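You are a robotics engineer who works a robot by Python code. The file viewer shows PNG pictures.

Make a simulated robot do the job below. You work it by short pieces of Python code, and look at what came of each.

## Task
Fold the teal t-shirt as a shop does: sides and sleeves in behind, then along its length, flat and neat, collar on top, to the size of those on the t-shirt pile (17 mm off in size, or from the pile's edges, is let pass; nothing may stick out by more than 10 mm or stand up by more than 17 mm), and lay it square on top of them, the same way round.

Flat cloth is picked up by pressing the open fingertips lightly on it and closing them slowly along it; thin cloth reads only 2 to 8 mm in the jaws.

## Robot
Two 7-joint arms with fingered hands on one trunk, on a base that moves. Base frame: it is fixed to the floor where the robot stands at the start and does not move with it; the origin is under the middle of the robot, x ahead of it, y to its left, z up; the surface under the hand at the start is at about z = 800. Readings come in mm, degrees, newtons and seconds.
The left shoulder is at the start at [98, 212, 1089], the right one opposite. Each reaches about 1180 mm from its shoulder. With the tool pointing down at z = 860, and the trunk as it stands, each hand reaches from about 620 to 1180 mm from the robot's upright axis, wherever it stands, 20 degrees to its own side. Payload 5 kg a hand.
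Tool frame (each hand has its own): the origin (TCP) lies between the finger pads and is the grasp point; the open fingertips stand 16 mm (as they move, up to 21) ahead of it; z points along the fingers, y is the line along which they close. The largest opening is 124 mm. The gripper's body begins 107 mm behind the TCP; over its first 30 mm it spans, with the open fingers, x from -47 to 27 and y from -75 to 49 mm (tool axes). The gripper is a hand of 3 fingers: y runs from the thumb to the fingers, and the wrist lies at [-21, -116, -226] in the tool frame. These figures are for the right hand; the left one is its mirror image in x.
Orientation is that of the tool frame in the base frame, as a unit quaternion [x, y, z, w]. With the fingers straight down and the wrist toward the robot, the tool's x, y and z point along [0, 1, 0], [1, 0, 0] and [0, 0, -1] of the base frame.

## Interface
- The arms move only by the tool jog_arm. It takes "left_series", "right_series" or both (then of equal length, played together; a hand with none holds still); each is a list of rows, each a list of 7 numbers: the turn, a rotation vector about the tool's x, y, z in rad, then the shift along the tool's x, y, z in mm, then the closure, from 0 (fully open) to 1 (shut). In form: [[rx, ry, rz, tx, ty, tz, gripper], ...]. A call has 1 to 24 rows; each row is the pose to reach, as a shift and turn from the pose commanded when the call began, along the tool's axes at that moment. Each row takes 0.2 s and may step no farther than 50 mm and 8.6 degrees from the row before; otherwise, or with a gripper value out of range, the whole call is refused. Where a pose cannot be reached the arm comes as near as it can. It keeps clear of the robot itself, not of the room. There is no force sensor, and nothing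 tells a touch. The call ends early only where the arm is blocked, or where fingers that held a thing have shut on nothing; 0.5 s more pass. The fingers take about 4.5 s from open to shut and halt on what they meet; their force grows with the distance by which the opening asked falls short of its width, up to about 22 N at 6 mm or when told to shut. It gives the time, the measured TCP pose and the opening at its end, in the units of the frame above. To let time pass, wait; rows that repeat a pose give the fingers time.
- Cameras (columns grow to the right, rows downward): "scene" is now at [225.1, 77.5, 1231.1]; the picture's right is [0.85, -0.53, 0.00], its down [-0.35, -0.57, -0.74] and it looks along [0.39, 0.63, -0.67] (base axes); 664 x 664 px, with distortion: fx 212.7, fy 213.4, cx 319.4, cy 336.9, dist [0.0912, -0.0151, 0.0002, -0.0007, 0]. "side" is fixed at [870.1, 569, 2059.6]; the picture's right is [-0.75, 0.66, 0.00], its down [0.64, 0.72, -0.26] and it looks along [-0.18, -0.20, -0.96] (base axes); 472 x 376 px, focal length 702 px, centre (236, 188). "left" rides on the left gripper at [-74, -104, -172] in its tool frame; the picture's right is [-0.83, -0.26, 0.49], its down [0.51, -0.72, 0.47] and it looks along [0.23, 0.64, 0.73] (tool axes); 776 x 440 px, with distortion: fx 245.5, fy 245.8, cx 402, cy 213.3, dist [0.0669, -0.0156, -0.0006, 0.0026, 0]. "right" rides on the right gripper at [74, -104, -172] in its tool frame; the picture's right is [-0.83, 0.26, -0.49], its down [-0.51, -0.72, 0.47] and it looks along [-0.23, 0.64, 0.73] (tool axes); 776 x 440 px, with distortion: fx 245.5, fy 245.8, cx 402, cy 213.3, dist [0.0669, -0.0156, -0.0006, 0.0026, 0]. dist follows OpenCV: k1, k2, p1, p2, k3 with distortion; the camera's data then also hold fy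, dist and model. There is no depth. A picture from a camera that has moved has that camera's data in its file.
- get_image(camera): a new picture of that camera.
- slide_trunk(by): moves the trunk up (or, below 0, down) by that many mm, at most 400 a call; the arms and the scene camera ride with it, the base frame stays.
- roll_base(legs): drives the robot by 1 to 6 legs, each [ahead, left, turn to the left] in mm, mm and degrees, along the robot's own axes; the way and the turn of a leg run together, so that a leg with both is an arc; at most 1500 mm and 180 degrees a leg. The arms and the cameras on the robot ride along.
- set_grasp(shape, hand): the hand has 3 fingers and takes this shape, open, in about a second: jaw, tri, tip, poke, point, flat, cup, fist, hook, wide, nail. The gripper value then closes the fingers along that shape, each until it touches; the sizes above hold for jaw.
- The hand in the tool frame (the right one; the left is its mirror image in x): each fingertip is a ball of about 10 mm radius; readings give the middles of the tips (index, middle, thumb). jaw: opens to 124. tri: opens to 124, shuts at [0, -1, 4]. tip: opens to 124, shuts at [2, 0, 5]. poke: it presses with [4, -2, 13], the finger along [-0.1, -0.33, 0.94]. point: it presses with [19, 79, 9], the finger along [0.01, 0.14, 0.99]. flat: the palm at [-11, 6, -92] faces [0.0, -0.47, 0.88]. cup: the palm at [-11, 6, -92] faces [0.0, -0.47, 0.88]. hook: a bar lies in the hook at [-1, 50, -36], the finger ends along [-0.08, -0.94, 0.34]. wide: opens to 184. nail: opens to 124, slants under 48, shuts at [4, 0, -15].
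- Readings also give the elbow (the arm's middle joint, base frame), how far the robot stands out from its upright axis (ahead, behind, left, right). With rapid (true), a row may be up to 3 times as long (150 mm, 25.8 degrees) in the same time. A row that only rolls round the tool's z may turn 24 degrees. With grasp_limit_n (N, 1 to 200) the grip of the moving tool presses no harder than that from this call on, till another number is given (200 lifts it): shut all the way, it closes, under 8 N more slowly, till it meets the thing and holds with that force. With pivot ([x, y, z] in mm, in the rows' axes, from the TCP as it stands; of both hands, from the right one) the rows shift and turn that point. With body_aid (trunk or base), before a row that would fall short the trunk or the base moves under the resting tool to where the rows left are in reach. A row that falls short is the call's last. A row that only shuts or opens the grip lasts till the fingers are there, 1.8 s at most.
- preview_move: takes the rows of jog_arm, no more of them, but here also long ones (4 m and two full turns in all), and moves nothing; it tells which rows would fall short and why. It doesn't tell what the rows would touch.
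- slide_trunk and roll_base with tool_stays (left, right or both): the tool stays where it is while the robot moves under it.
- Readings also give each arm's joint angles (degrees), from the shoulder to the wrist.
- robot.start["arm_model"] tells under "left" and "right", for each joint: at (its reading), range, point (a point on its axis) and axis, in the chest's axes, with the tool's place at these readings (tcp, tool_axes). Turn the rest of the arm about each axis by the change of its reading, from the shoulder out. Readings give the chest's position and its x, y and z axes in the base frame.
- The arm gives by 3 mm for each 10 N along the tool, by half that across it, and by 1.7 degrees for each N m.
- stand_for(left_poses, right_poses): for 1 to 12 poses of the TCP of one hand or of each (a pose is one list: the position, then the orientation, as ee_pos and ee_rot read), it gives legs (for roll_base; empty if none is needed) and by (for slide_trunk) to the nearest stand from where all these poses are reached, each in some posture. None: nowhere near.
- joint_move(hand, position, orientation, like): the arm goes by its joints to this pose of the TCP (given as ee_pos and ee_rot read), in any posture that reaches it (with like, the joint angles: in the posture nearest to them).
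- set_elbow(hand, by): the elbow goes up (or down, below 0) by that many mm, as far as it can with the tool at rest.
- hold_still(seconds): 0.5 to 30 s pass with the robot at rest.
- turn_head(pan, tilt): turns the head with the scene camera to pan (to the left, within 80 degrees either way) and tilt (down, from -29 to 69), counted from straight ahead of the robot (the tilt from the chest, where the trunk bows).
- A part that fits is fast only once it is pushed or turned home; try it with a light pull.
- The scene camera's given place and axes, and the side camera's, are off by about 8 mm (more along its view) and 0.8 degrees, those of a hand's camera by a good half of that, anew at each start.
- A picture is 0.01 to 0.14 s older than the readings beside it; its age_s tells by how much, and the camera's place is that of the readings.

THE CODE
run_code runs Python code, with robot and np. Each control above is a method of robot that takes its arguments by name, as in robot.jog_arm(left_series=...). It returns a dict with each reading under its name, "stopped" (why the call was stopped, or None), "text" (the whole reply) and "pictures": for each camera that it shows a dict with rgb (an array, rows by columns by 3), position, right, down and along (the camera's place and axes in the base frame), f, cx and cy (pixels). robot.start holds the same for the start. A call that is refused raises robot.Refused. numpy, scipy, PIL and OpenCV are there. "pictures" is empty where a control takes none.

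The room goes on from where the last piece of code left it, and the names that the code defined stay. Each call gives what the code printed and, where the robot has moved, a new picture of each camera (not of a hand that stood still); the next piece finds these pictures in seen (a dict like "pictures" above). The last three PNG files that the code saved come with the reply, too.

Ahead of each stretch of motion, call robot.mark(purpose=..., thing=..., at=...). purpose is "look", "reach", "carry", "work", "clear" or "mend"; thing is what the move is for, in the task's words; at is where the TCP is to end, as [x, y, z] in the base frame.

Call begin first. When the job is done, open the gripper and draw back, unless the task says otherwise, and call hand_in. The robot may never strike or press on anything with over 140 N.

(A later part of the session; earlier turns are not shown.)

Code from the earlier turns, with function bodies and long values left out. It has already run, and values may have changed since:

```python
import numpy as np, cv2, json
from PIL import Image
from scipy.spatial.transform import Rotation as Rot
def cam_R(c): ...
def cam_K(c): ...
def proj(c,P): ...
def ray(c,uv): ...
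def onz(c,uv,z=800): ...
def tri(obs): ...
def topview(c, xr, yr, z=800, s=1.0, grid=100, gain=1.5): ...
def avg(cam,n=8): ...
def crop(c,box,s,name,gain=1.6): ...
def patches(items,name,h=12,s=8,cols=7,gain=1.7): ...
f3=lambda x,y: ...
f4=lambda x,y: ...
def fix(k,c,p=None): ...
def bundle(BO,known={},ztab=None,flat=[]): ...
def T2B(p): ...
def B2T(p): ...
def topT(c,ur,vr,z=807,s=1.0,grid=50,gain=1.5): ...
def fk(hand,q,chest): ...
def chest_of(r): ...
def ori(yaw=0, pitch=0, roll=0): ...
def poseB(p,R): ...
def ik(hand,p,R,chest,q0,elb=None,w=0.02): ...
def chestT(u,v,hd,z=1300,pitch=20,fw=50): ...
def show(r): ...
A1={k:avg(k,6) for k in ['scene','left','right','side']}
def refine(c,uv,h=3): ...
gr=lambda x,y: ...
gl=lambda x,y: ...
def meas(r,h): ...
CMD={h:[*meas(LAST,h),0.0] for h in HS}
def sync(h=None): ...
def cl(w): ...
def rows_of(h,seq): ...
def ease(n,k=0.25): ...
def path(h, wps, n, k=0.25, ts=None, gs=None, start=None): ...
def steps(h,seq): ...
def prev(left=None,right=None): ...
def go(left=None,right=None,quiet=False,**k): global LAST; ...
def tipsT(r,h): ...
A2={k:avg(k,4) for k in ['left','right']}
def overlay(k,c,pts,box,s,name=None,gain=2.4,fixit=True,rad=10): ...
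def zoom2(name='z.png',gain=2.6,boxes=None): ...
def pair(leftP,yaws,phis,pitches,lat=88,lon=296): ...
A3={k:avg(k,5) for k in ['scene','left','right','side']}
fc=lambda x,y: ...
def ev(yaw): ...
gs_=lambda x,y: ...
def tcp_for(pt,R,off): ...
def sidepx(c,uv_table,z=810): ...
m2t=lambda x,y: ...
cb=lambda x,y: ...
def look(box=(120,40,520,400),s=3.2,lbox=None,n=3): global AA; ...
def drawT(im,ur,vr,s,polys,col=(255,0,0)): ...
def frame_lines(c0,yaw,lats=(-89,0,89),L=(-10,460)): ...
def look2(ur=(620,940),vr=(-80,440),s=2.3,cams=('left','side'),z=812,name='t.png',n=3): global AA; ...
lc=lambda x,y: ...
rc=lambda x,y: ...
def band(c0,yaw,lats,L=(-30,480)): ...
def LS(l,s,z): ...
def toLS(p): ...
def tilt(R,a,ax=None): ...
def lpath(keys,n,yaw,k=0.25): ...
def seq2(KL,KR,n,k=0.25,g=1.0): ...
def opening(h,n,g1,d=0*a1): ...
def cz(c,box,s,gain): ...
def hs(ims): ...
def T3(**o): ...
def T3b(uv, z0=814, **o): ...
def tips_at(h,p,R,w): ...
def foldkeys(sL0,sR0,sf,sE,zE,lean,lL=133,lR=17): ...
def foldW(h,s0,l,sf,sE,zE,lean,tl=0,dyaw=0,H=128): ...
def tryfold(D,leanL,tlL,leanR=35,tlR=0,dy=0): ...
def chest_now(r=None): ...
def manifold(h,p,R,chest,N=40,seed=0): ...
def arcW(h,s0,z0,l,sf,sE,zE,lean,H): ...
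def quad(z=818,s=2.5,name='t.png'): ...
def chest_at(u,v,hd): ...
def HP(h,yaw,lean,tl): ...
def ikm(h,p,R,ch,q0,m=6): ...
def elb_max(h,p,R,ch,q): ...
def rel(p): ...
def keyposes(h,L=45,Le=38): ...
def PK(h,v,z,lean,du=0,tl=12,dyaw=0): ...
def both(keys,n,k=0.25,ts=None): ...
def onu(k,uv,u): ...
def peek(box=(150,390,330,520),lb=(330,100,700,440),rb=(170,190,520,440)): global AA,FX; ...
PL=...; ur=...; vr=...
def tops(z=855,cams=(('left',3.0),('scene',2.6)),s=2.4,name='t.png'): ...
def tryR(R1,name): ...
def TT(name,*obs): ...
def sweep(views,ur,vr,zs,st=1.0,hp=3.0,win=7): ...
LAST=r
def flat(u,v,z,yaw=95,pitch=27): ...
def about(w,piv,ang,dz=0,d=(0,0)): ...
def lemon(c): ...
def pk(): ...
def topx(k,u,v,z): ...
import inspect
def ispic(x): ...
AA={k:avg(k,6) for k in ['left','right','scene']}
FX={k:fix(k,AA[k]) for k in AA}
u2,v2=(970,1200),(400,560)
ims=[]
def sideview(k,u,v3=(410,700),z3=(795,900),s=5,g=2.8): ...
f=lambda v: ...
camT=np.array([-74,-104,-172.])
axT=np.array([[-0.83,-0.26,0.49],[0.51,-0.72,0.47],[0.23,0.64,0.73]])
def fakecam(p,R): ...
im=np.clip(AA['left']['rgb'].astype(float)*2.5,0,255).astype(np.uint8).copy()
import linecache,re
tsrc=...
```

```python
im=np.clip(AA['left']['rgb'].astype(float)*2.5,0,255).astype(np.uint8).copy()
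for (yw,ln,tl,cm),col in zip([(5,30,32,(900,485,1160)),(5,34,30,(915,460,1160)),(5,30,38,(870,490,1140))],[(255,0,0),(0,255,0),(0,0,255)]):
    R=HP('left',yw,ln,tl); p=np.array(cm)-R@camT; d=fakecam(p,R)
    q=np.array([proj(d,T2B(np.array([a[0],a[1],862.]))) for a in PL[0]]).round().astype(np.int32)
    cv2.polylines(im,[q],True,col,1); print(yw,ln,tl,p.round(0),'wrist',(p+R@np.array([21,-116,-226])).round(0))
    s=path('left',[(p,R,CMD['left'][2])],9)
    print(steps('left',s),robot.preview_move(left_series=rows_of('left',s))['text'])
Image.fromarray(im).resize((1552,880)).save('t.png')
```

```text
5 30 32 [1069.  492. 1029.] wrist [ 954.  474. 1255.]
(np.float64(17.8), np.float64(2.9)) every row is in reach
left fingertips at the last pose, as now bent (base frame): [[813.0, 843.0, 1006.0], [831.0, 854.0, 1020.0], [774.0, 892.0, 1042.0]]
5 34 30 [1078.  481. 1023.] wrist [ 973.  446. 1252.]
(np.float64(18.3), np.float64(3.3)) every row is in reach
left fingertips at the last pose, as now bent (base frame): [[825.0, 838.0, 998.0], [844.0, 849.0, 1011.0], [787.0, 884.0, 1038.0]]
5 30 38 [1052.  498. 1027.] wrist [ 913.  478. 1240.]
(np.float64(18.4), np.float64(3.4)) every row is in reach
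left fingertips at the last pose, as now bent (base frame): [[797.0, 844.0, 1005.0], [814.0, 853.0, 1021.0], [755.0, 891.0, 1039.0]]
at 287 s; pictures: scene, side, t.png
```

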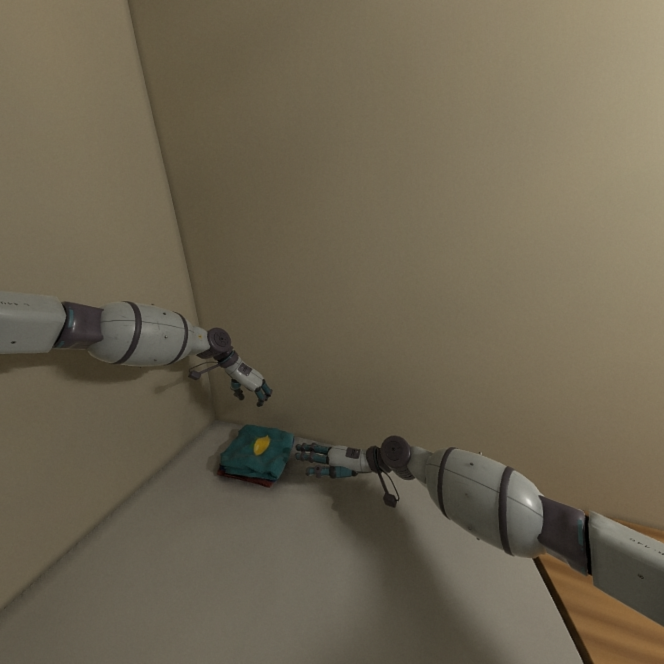

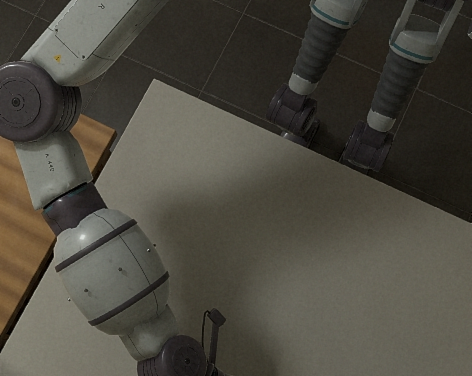

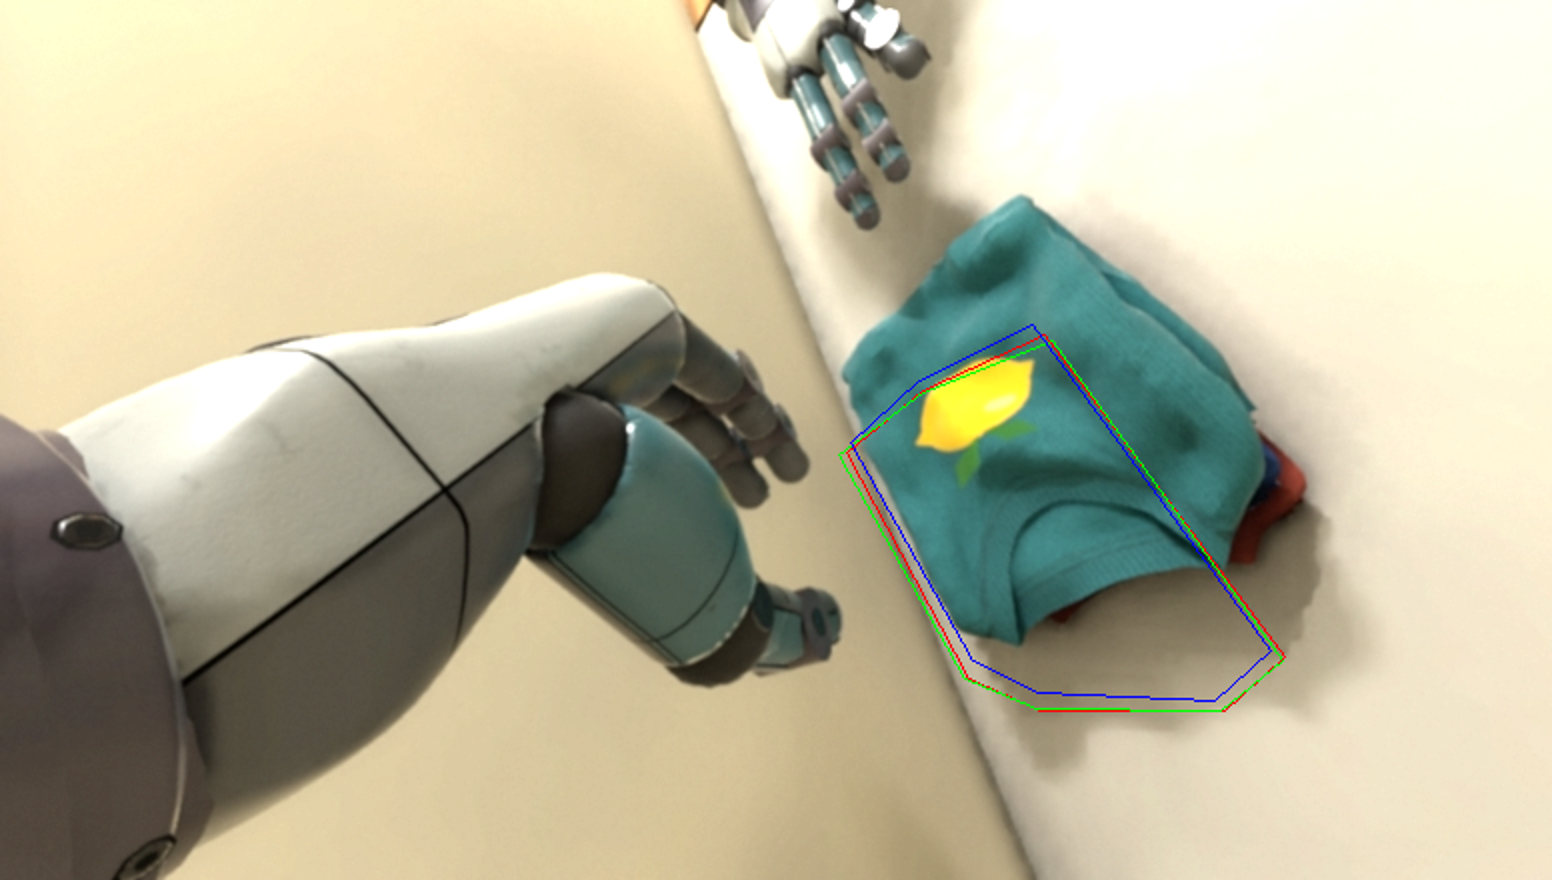

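```python
W0={k:fix(k,avg(k,8)) for k in ['left','scene']}
R=HP('left',5,34,34); p=np.array((890,452,1152))-R@camT
s=path('left',[(p,R,CMD['left'][2])],10)
print(p.round(0),steps('left',s),robot.preview_move(left_series=rows_of('left',s))['text'])
robot.mark(purpose='clear',thing='teal t-shirt',at=[float(x) for x in T2B(p)])
r=go(left=s)
AA={k:avg(k,8) for k in ['left','right','scene']}; FX={k:fix(k,AA[k]) for k in AA}
W1=dict(FX)
Image.fromarray(np.hstack([drawT(topT(c,ur,vr,860,2.5,50,3.2),ur,vr,2.5,PL) for c in (W0['left'],W1['left'])])).save('b.png')
Image.fromarray(cz(AA['left'],(390,130,690,380),4.5,3.2)).save('a.png')
```

```text
[1062.  474. 1027.] (np.float64(18.3), np.float64(3.2)) every row is in reach
left fingertips at the last pose, as now bent (base frame): [[815.0, 826.0, 1003.0], [833.0, 836.0, 1017.0], [774.0, 871.0, 1041.0]]
t 289.8 stopped: None
  left [1062.5  474.2 1026.7] err [ 0.   0.6 -0.1] [-0.1 -0.1 -0.3] w 49.5 elb [ 666.  667. 1509.] q [-16.0, 136.0, 21.0, 117.0, -112.0, 33.0, 172.0] tips [[-9.1, 35.0, 5.5], [15.8, 34.3, 5.2], [-0.7, -36.2, 2.4]]
at 290 s; pictures: scene, left, side, b.png, a.png
```

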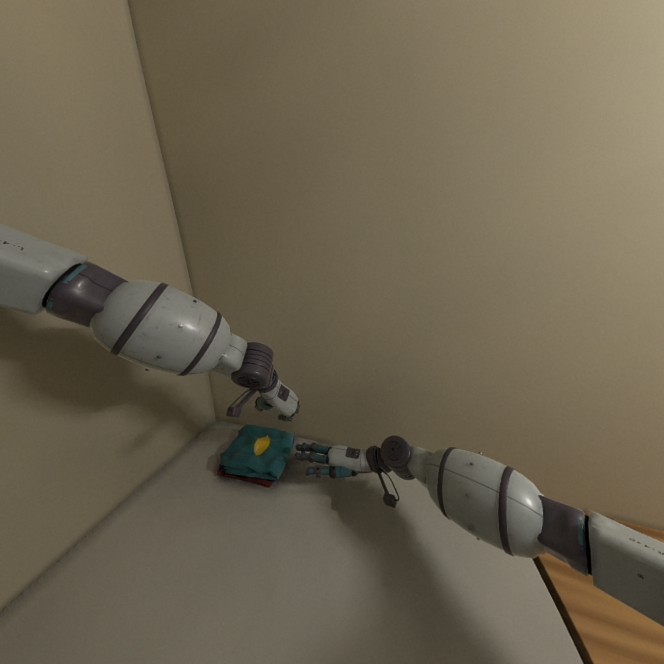

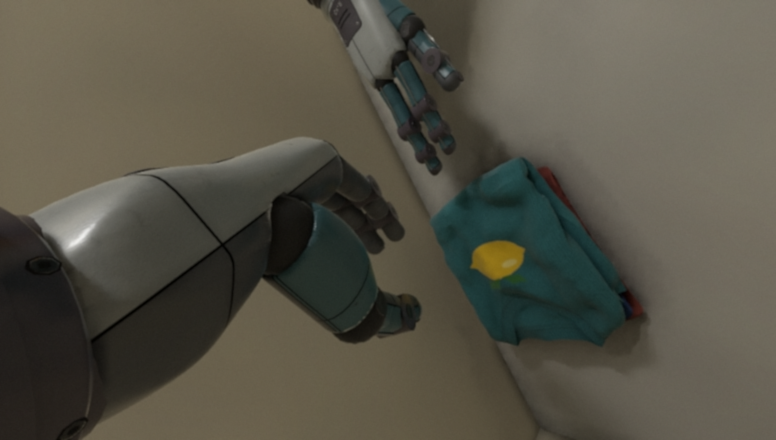

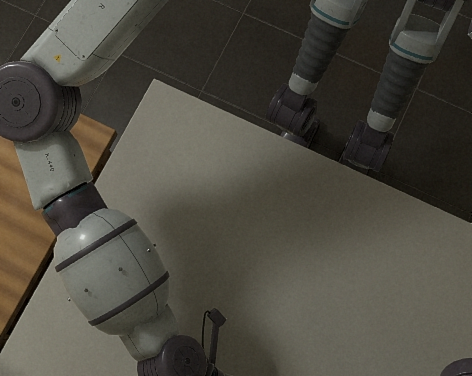

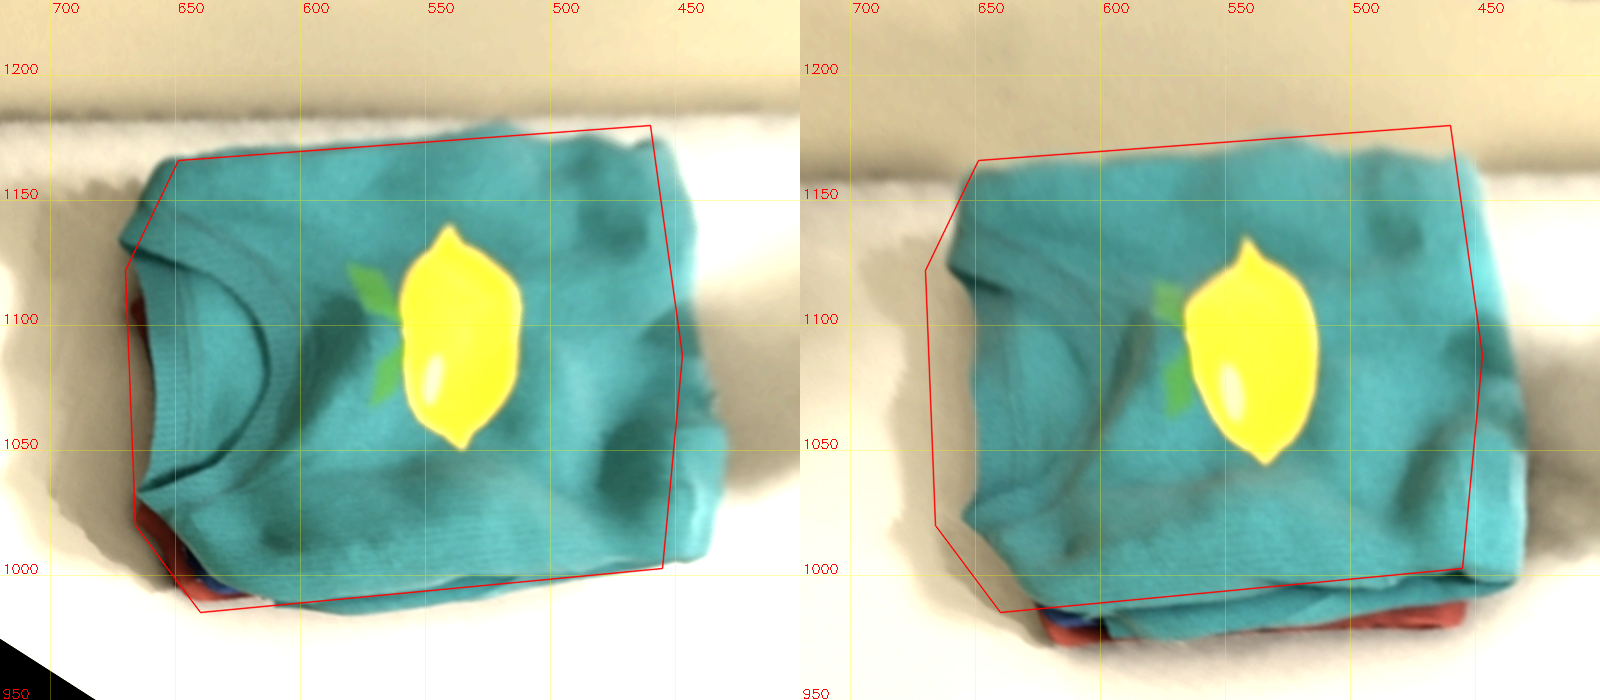

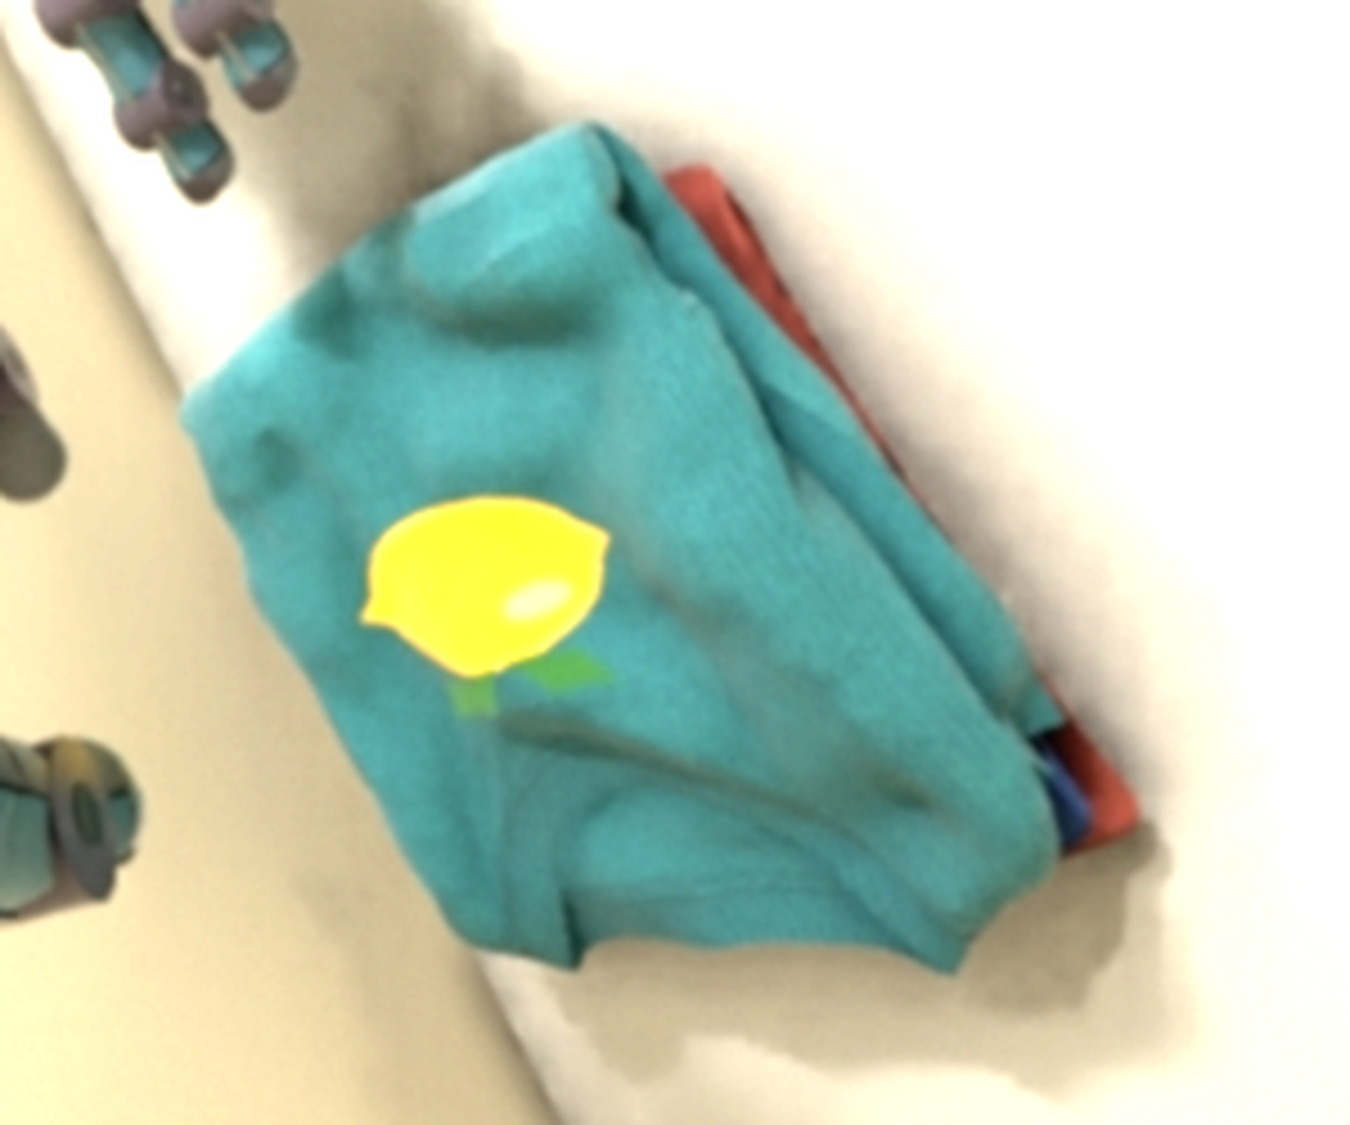

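```python
def pair(z,u3,v3,s,g=2.6,cams=None):
    return np.hstack([topT(c,u3,v3,z,s,20,g) for c in (cams or (W0['left'],W1['left']))])
Image.fromarray(pair(804,(940,1230),(560,780),3.4,1.7)).save('a.png')
Image.fromarray(pair(897,(980,1130),(300,430),5,2.6)).save('b.png')
Image.fromarray(pair(818,(960,1060),(590,690),7,3)).save('c.png')
```

```text
at 290 s; pictures: a.png, b.png, c.png
```

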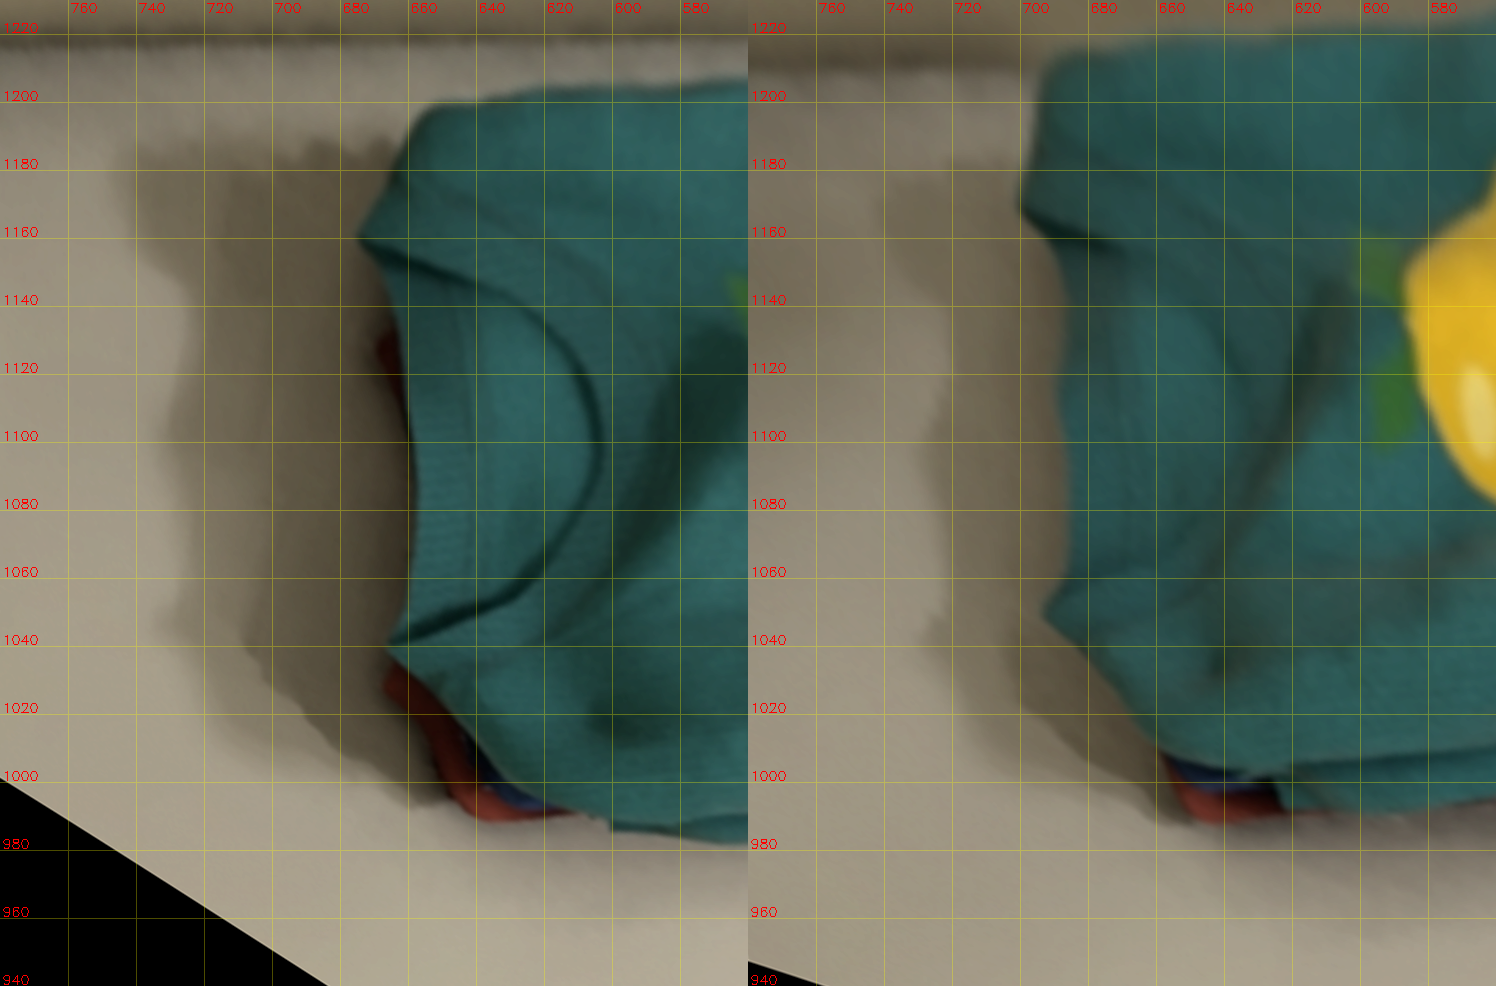

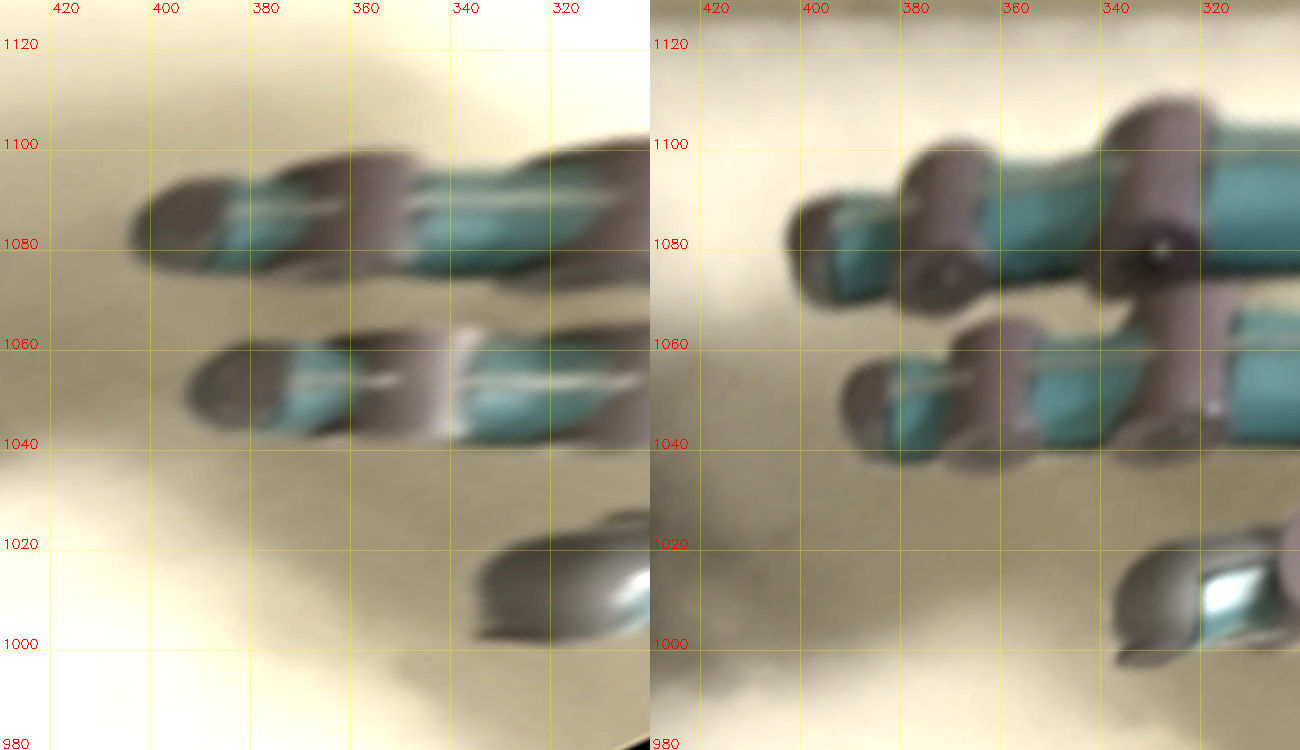

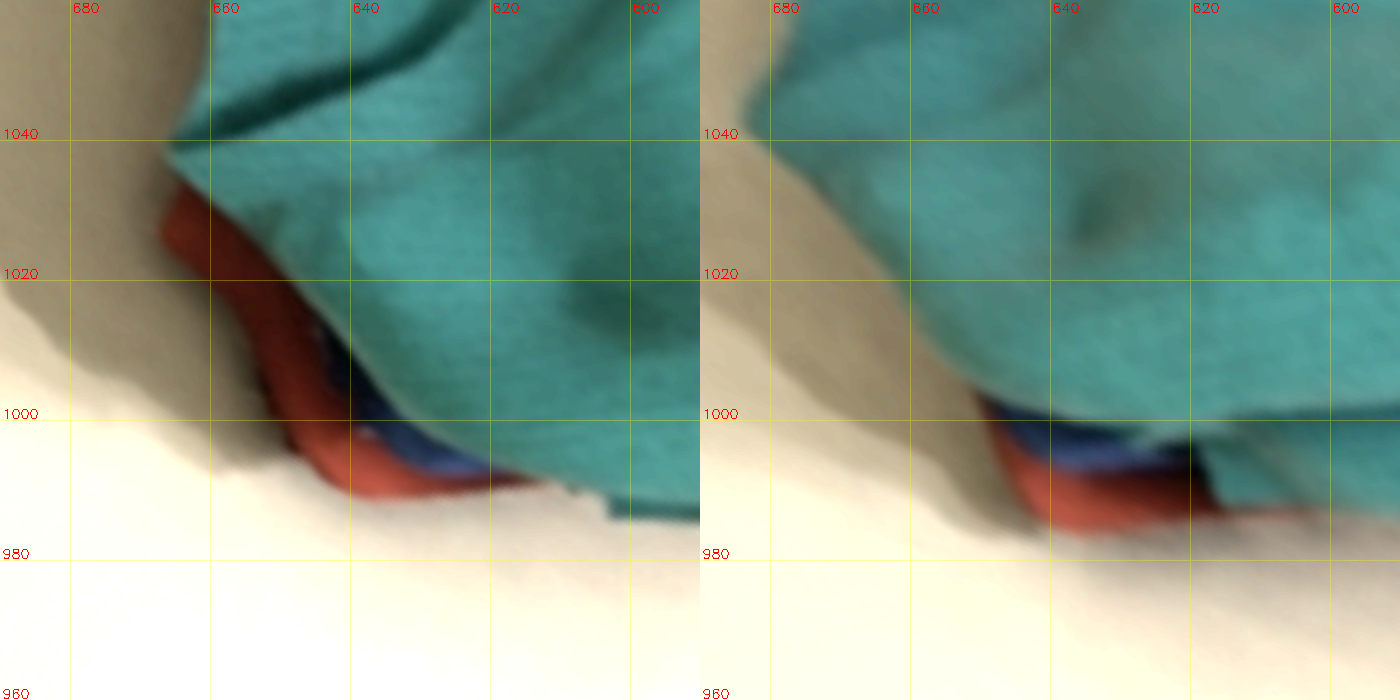

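```python
from scipy.optimize import least_squares
from scipy import ndimage as ndi
o_=T2B(np.zeros(3)); M_=np.array([T2B(e)-o_ for e in np.eye(3)])
def pT(c,P): return proj(c,np.asarray(P,float)@M_+o_)
def pert(c,x):
    d=dict(c); Rr=Rot.from_rotvec(np.radians(x[:3])).as_matrix()
    for a in ['right','down','along']: d[a]=Rr@np.asarray(c[a])
    d['position']=np.asarray(c['position'])+x[3:6]; return d
FE=[(804,(1186,746),(1177,743),804,2),(804,(1100,731),(1094,728),804,2),(804,(1049,736),(1044,731),804,2),
(804,(1160.5,674.5),(1168,701),None,1),(818,(1038.5,666.5),(1042,683.5),None,1),(818,(986,603),(987,615.5),None,1),
(860,(1140,540.5),(1134.5,541.5),None,1),(860,(1050.5,535.5),(1044,534),None,1),(897,(1084.5,390),(1080,393.5),None,1.5),(897,(1003,335),(997.5,337),None,1),(860,(1067,571.5),(1063,573),None,1.5)]
ob=[(pT(W0['left'],[*a,z]),pT(W1['left'],[*b,z]),zk,sg) for z,a,b,zk,sg in FE]
def res(x):
    c0=pert(W0['left'],x[:6]); c1=pert(W1['left'],x[6:12]); P=x[12:].reshape(-1,3); out=[x[:3]/0.35,x[3:6]/2.5,x[6:9]/0.5,x[9:12]/3.5]
    for Pi,(a,b,zk,sg) in zip(P,ob):
        out+=[(pT(c0,Pi)-a)/(0.6*sg),(pT(c1,Pi)-b)/(0.6*sg)]
        if zk: out.append([(Pi[2]-zk)/1.0])
    out.append([(P[8,2]-897)/2.5])
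    return np.concatenate(out)
x0=np.r_[np.zeros(12),np.array([[*a,z] for z,a,b,_,_ in FE]).ravel()]
so=least_squares(res,x0); print(so.cost,so.x[:12].round(2)); print(so.x[12:].reshape(-1,3).round(1))
C0=pert(W0['left'],so.x[:6]); C1=pert(W1['left'],so.x[6:12])
def warp(c,z,U,V):
    px=pT(c,np.stack([U,V,np.broadcast_to(z,U.shape)],-1)).astype(np.float32)
    return cv2.remap(c['rgb'].astype(np.float32),px[...,0],px[...,1],cv2.INTER_CUBIC)
def sweep(cams,u3=(975,1195),v3=(420,690),zs=np.arange(835,892,1.0),win=7):
    V,U=np.meshgrid(np.arange(v3[1],v3[0],-1.0),np.arange(u3[1],u3[0],-1.0)); S=[]
    for z in zs:
        I=[np.log(warp(c,z,U,V)[...,:2].sum(-1)+5) for c in cams]
        H=[ndi.gaussian_filter(i,0.8)-ndi.gaussian_filter(i,7) for i in I]
        g=lambda a: ndi.gaussian_filter(a,win)
        S.append(g(H[0]*H[1])/np.sqrt(g(H[0]**2)*g(H[1]**2)+1e-10))
    S=np.array(S); S=ndi.gaussian_filter1d(S,1,axis=0)
    return U,V,zs[S.argmax(0)],S.max(0)
U,V,Z,Q=sweep((C0,C1))
import matplotlib; matplotlib.use('Agg'); import matplotlib.pyplot as plt
def showZ(U,V,Z,Q,c,name='t.png',thr=0.55):
    fig,ax=plt.subplots(1,2,figsize=(17,7.5)); ext=[V.max(),V.min(),U.min(),U.max()]
    m=ax[0].imshow(np.where(Q>thr,Z,np.nan),extent=ext,cmap='turbo',vmin=845,vmax=885); plt.colorbar(m,ax=ax[0]); ax[0].grid(alpha=.4)
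    ax[1].imshow(np.clip(warp(c,ndi.median_filter(Z,15),U,V)*3.2,0,255).astype(np.uint8),extent=ext); ax[1].grid(alpha=.4)
    plt.tight_layout(); plt.savefig(name,dpi=95); plt.close()
showZ(U,V,Z,Q,C1)
```

```text
3.9708453264232233 [ 0.01  0.09 -0.12 -1.39  0.04 -0.84  0.38  0.06  0.02  2.72 -0.08  0.76]
[[1183.3  746.4  804.1]
 [1098.3  731.4  804. ]
 [1047.8  736.2  803.7]
 [1137.8  673.3  847.7]
 [1033.   666.8  846.6]
 [ 984.6  607.6  838.5]
 [1136.6  542.3  862.3]
 [1048.7  535.8  858.2]
 [1081.5  394.2  898.8]
 [1000.5  337.5  897.2]
 [1064.4  573.3  863.4]]
Traceback (most recent call last):
  File "code140", line 36, in <module>
    import matplotlib; matplotlib.use('Agg'); import matplotlib.pyplot as plt
    ^^^^^^^^^^^^^^^^^
ModuleNotFoundError: No module named 'matplotlib'
at 290 s; pictures: none, as the robot has not moved
```

```python
def showZ(U,V,Z,Q,c,name='t.png',thr=0.55,s=3):
    col=cv2.applyColorMap((np.clip((Z-845)/40,0,1)*255).astype(np.uint8),cv2.COLORMAP_TURBO)[...,::-1].copy(); col[Q<thr]=200
    rgb=np.clip(warp(c,ndi.median_filter(Z,15),U,V)*3.2,0,255).astype(np.uint8)
    out=[]
    for j,a in enumerate((col,rgb)):
        a=cv2.resize(a,None,fx=s,fy=s,interpolation=cv2.INTER_LINEAR)
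        for v in range(420,700,20):
            x=int((V.max()-v)*s); cv2.putText(a,str(v),(x-12,12),0,0.4,(255,0,0),1); cv2.line(a,(x,14),(x,22 if j==0 else a.shape[0]),(255,255,0),1)
        for u in range(980,1200,20):
            y=int((U.max()-u)*s); cv2.putText(a,str(u),(0,y+4),0,0.4,(255,0,0),1)
            if j: cv2.line(a,(35,y),(a.shape[1],y),(255,255,0),1)
        if j==0:
            for u in range(1000,1180,15):
                for v in range(440,680,15):
                    i,k=int(U.max()-u),int(V.max()-v)
                    if Q[i,k]>thr: cv2.putText(a,'%d'%(np.median(Z[i-2:i+3,k-2:k+3])-800),(k*s-9,i*s+4),0,0.42,(0,0,0),1,cv2.LINE_AA)
        out.append(a)
    Image.fromarray(np.hstack(out)).save(name)
showZ(U,V,Z,Q,C1)
```

```text
at 290 s; pictures: t.png
```

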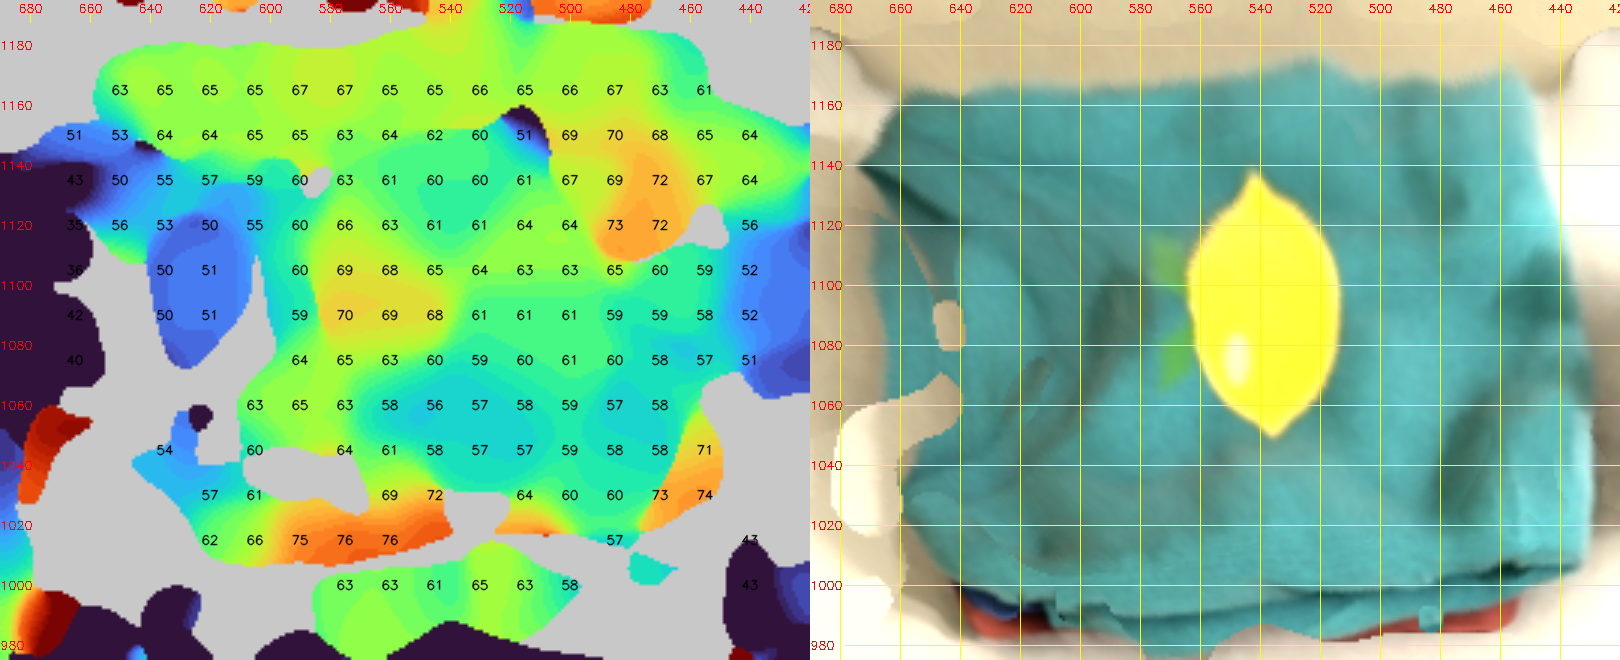

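```python
def strip(c,z,u3,v3,g,lab):
    im=np.ascontiguousarray(topT(c,u3,v3,z,3.2,10,g)); cv2.putText(im,lab+' z%d'%z,(5,im.shape[0]-8),0,0.6,(0,0,255),2); return im
uu=(970,1200)
old=dict(fix('scene',A1['scene'])); old['rgb']=np.mean([A1['scene']['rgb'].astype(float)],0)
Image.fromarray(np.hstack([strip(old,831,uu,(620,700),2.6,'blue scene'),strip(fix('left',A1['left']),831,uu,(620,700),2.6,'blue A1'),strip(fix('left',A2['left']),831,uu,(620,700),2.6,'blue A2'),strip(fix('left',A3['left']),831,uu,(620,700),2.6,'blue A3'),strip(W1['scene'],847,uu,(620,700),2.6,'teal scene'),strip(C0,847,uu,(620,700),2.6,'teal C0')])).save('a.png')
Image.fromarray(np.hstack([strip(old,828,uu,(410,490),2.6,'blue scene'),strip(fix('left',A1['left']),832,uu,(410,490),2.6,'blue A1'),strip(fix('left',A2['left']),828,uu,(410,490),2.6,'blue A2'),strip(fix('left',A3['left']),828,uu,(410,490),2.6,'blue A3'),strip(W1['scene'],848,uu,(410,490),2.6,'teal scene'),strip(C1,852,uu,(410,490),2.6,'teal C1')])).save('b.png')
```

```text
at 290 s; pictures: a.png, b.png
```

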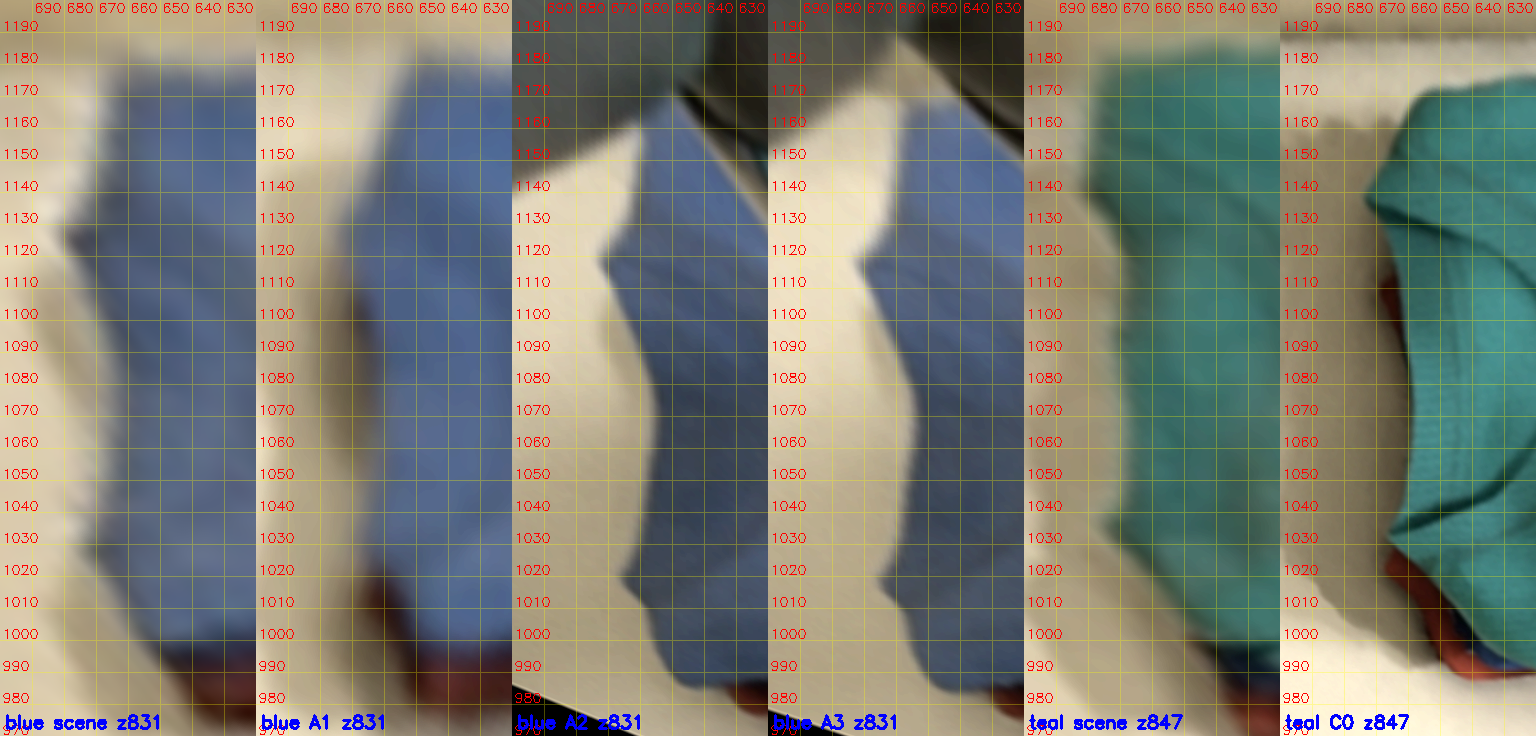

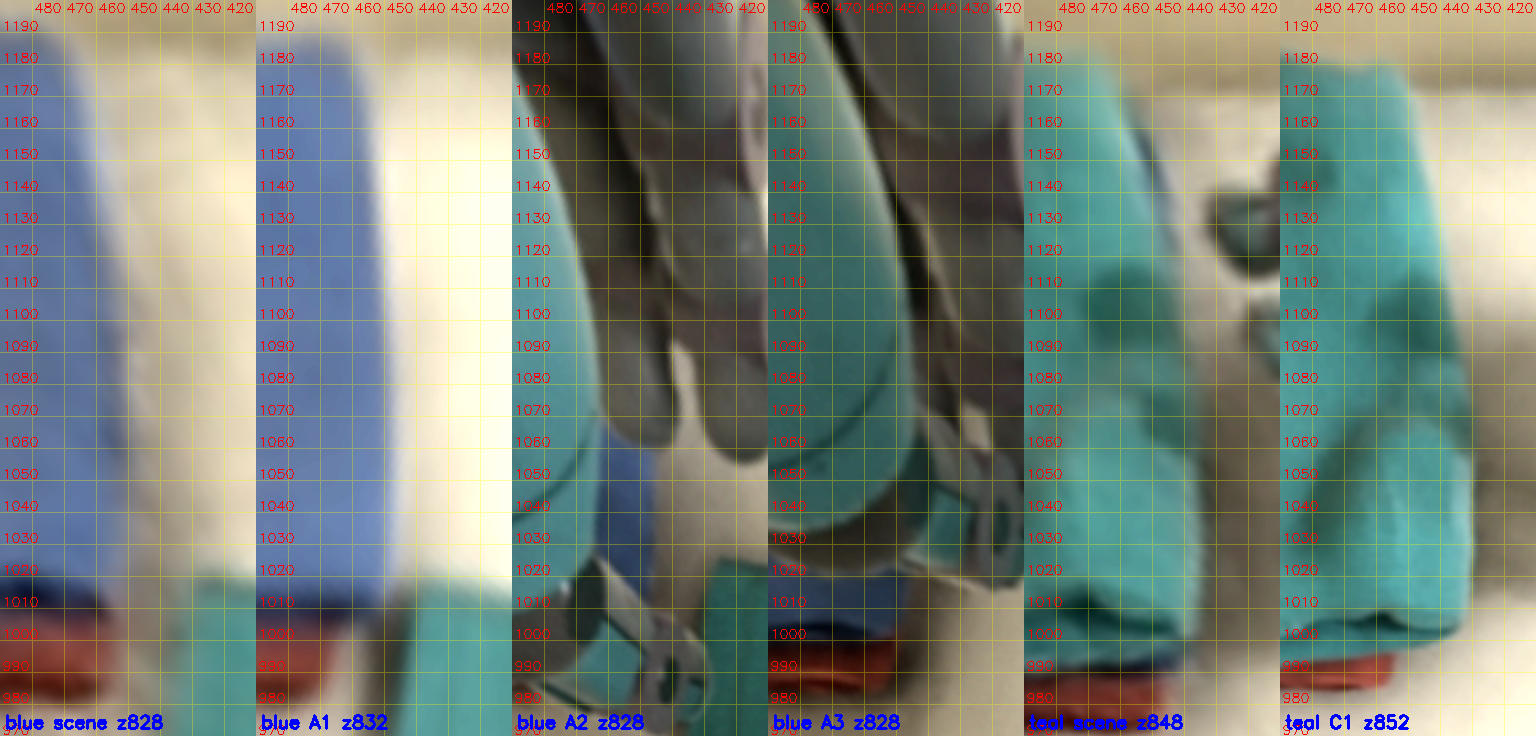

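```python
b1=flat(1078,500,897,88,24); b2=flat(1076,578,884,92,23); b3=flat(1076,586,855,92,23); b4=flat(1076,598,855,92,23)
s1=path('right',[b1,b2,b3],12,ts=[0,0.4,0.72,1]); s2=path('right',[b4],5,start=b3)
print(steps('right',s1+s2), robot.preview_move(right_series=rows_of('right',s1+s2))['text'])
p,R,_=b3; print([ (p+R@np.array(t)).round(1) for t in LAST['right_fingertips']])
robot.mark(purpose='work',thing='teal t-shirt',at=[float(x) for x in T2B(b4[0])])
r=go(right=s1+s2); print(tipsT(r,'right'))
def nowL(n=4):
    return pert(fix('left',avg('left',n)),so.x[6:12])
def cmp(c0,c1,z=850,name='b.png',s=2.5):
    Image.fromarray(np.hstack([drawT(topT(c,ur,vr,z,s,20,3.2),ur,vr,s,PL) for c in (c0,c1)])).save(name)
D1=nowL(); cmp(C1,D1,845)
S1=avg('scene',3); Image.fromarray(cz(S1,(200,405,330,500),9,2.6)).save('c.png')
```

```text
(np.float64(28.9), np.float64(1.3)) every row is in reach
right fingertips at the last pose, as now bent (base frame): [[740.0, 942.0, 855.0], [763.0, 967.0, 854.0], [732.0, 876.0, 861.0]]
[array([1045.7,  571.5,  855.2]), array([1076.,  586.,  855.]), array([1012.9,  513.6,  861.3])]
t 293.5 stopped: None
  right [1065.4  485.7  781.7] err [-0.  -0.7  0.6] [0.2 0.1 0.2] w 0.0 elb [ 832.  -45. 1064.] q [90.0, -0.0, -90.0, 54.0, 128.0, -36.0, -72.0] tips [[16.3, 118.9, -30.0], [-15.1, 131.7, -23.9], [51.1, 69.1, -57.8]]
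[[1045.46314913  582.51545172  856.08370696]
 [1076.29925988  597.86995101  855.46433235]
 [1012.86003388  524.50903036  862.10134423]]
at 295 s; pictures: scene, right, side, b.png, c.png
```

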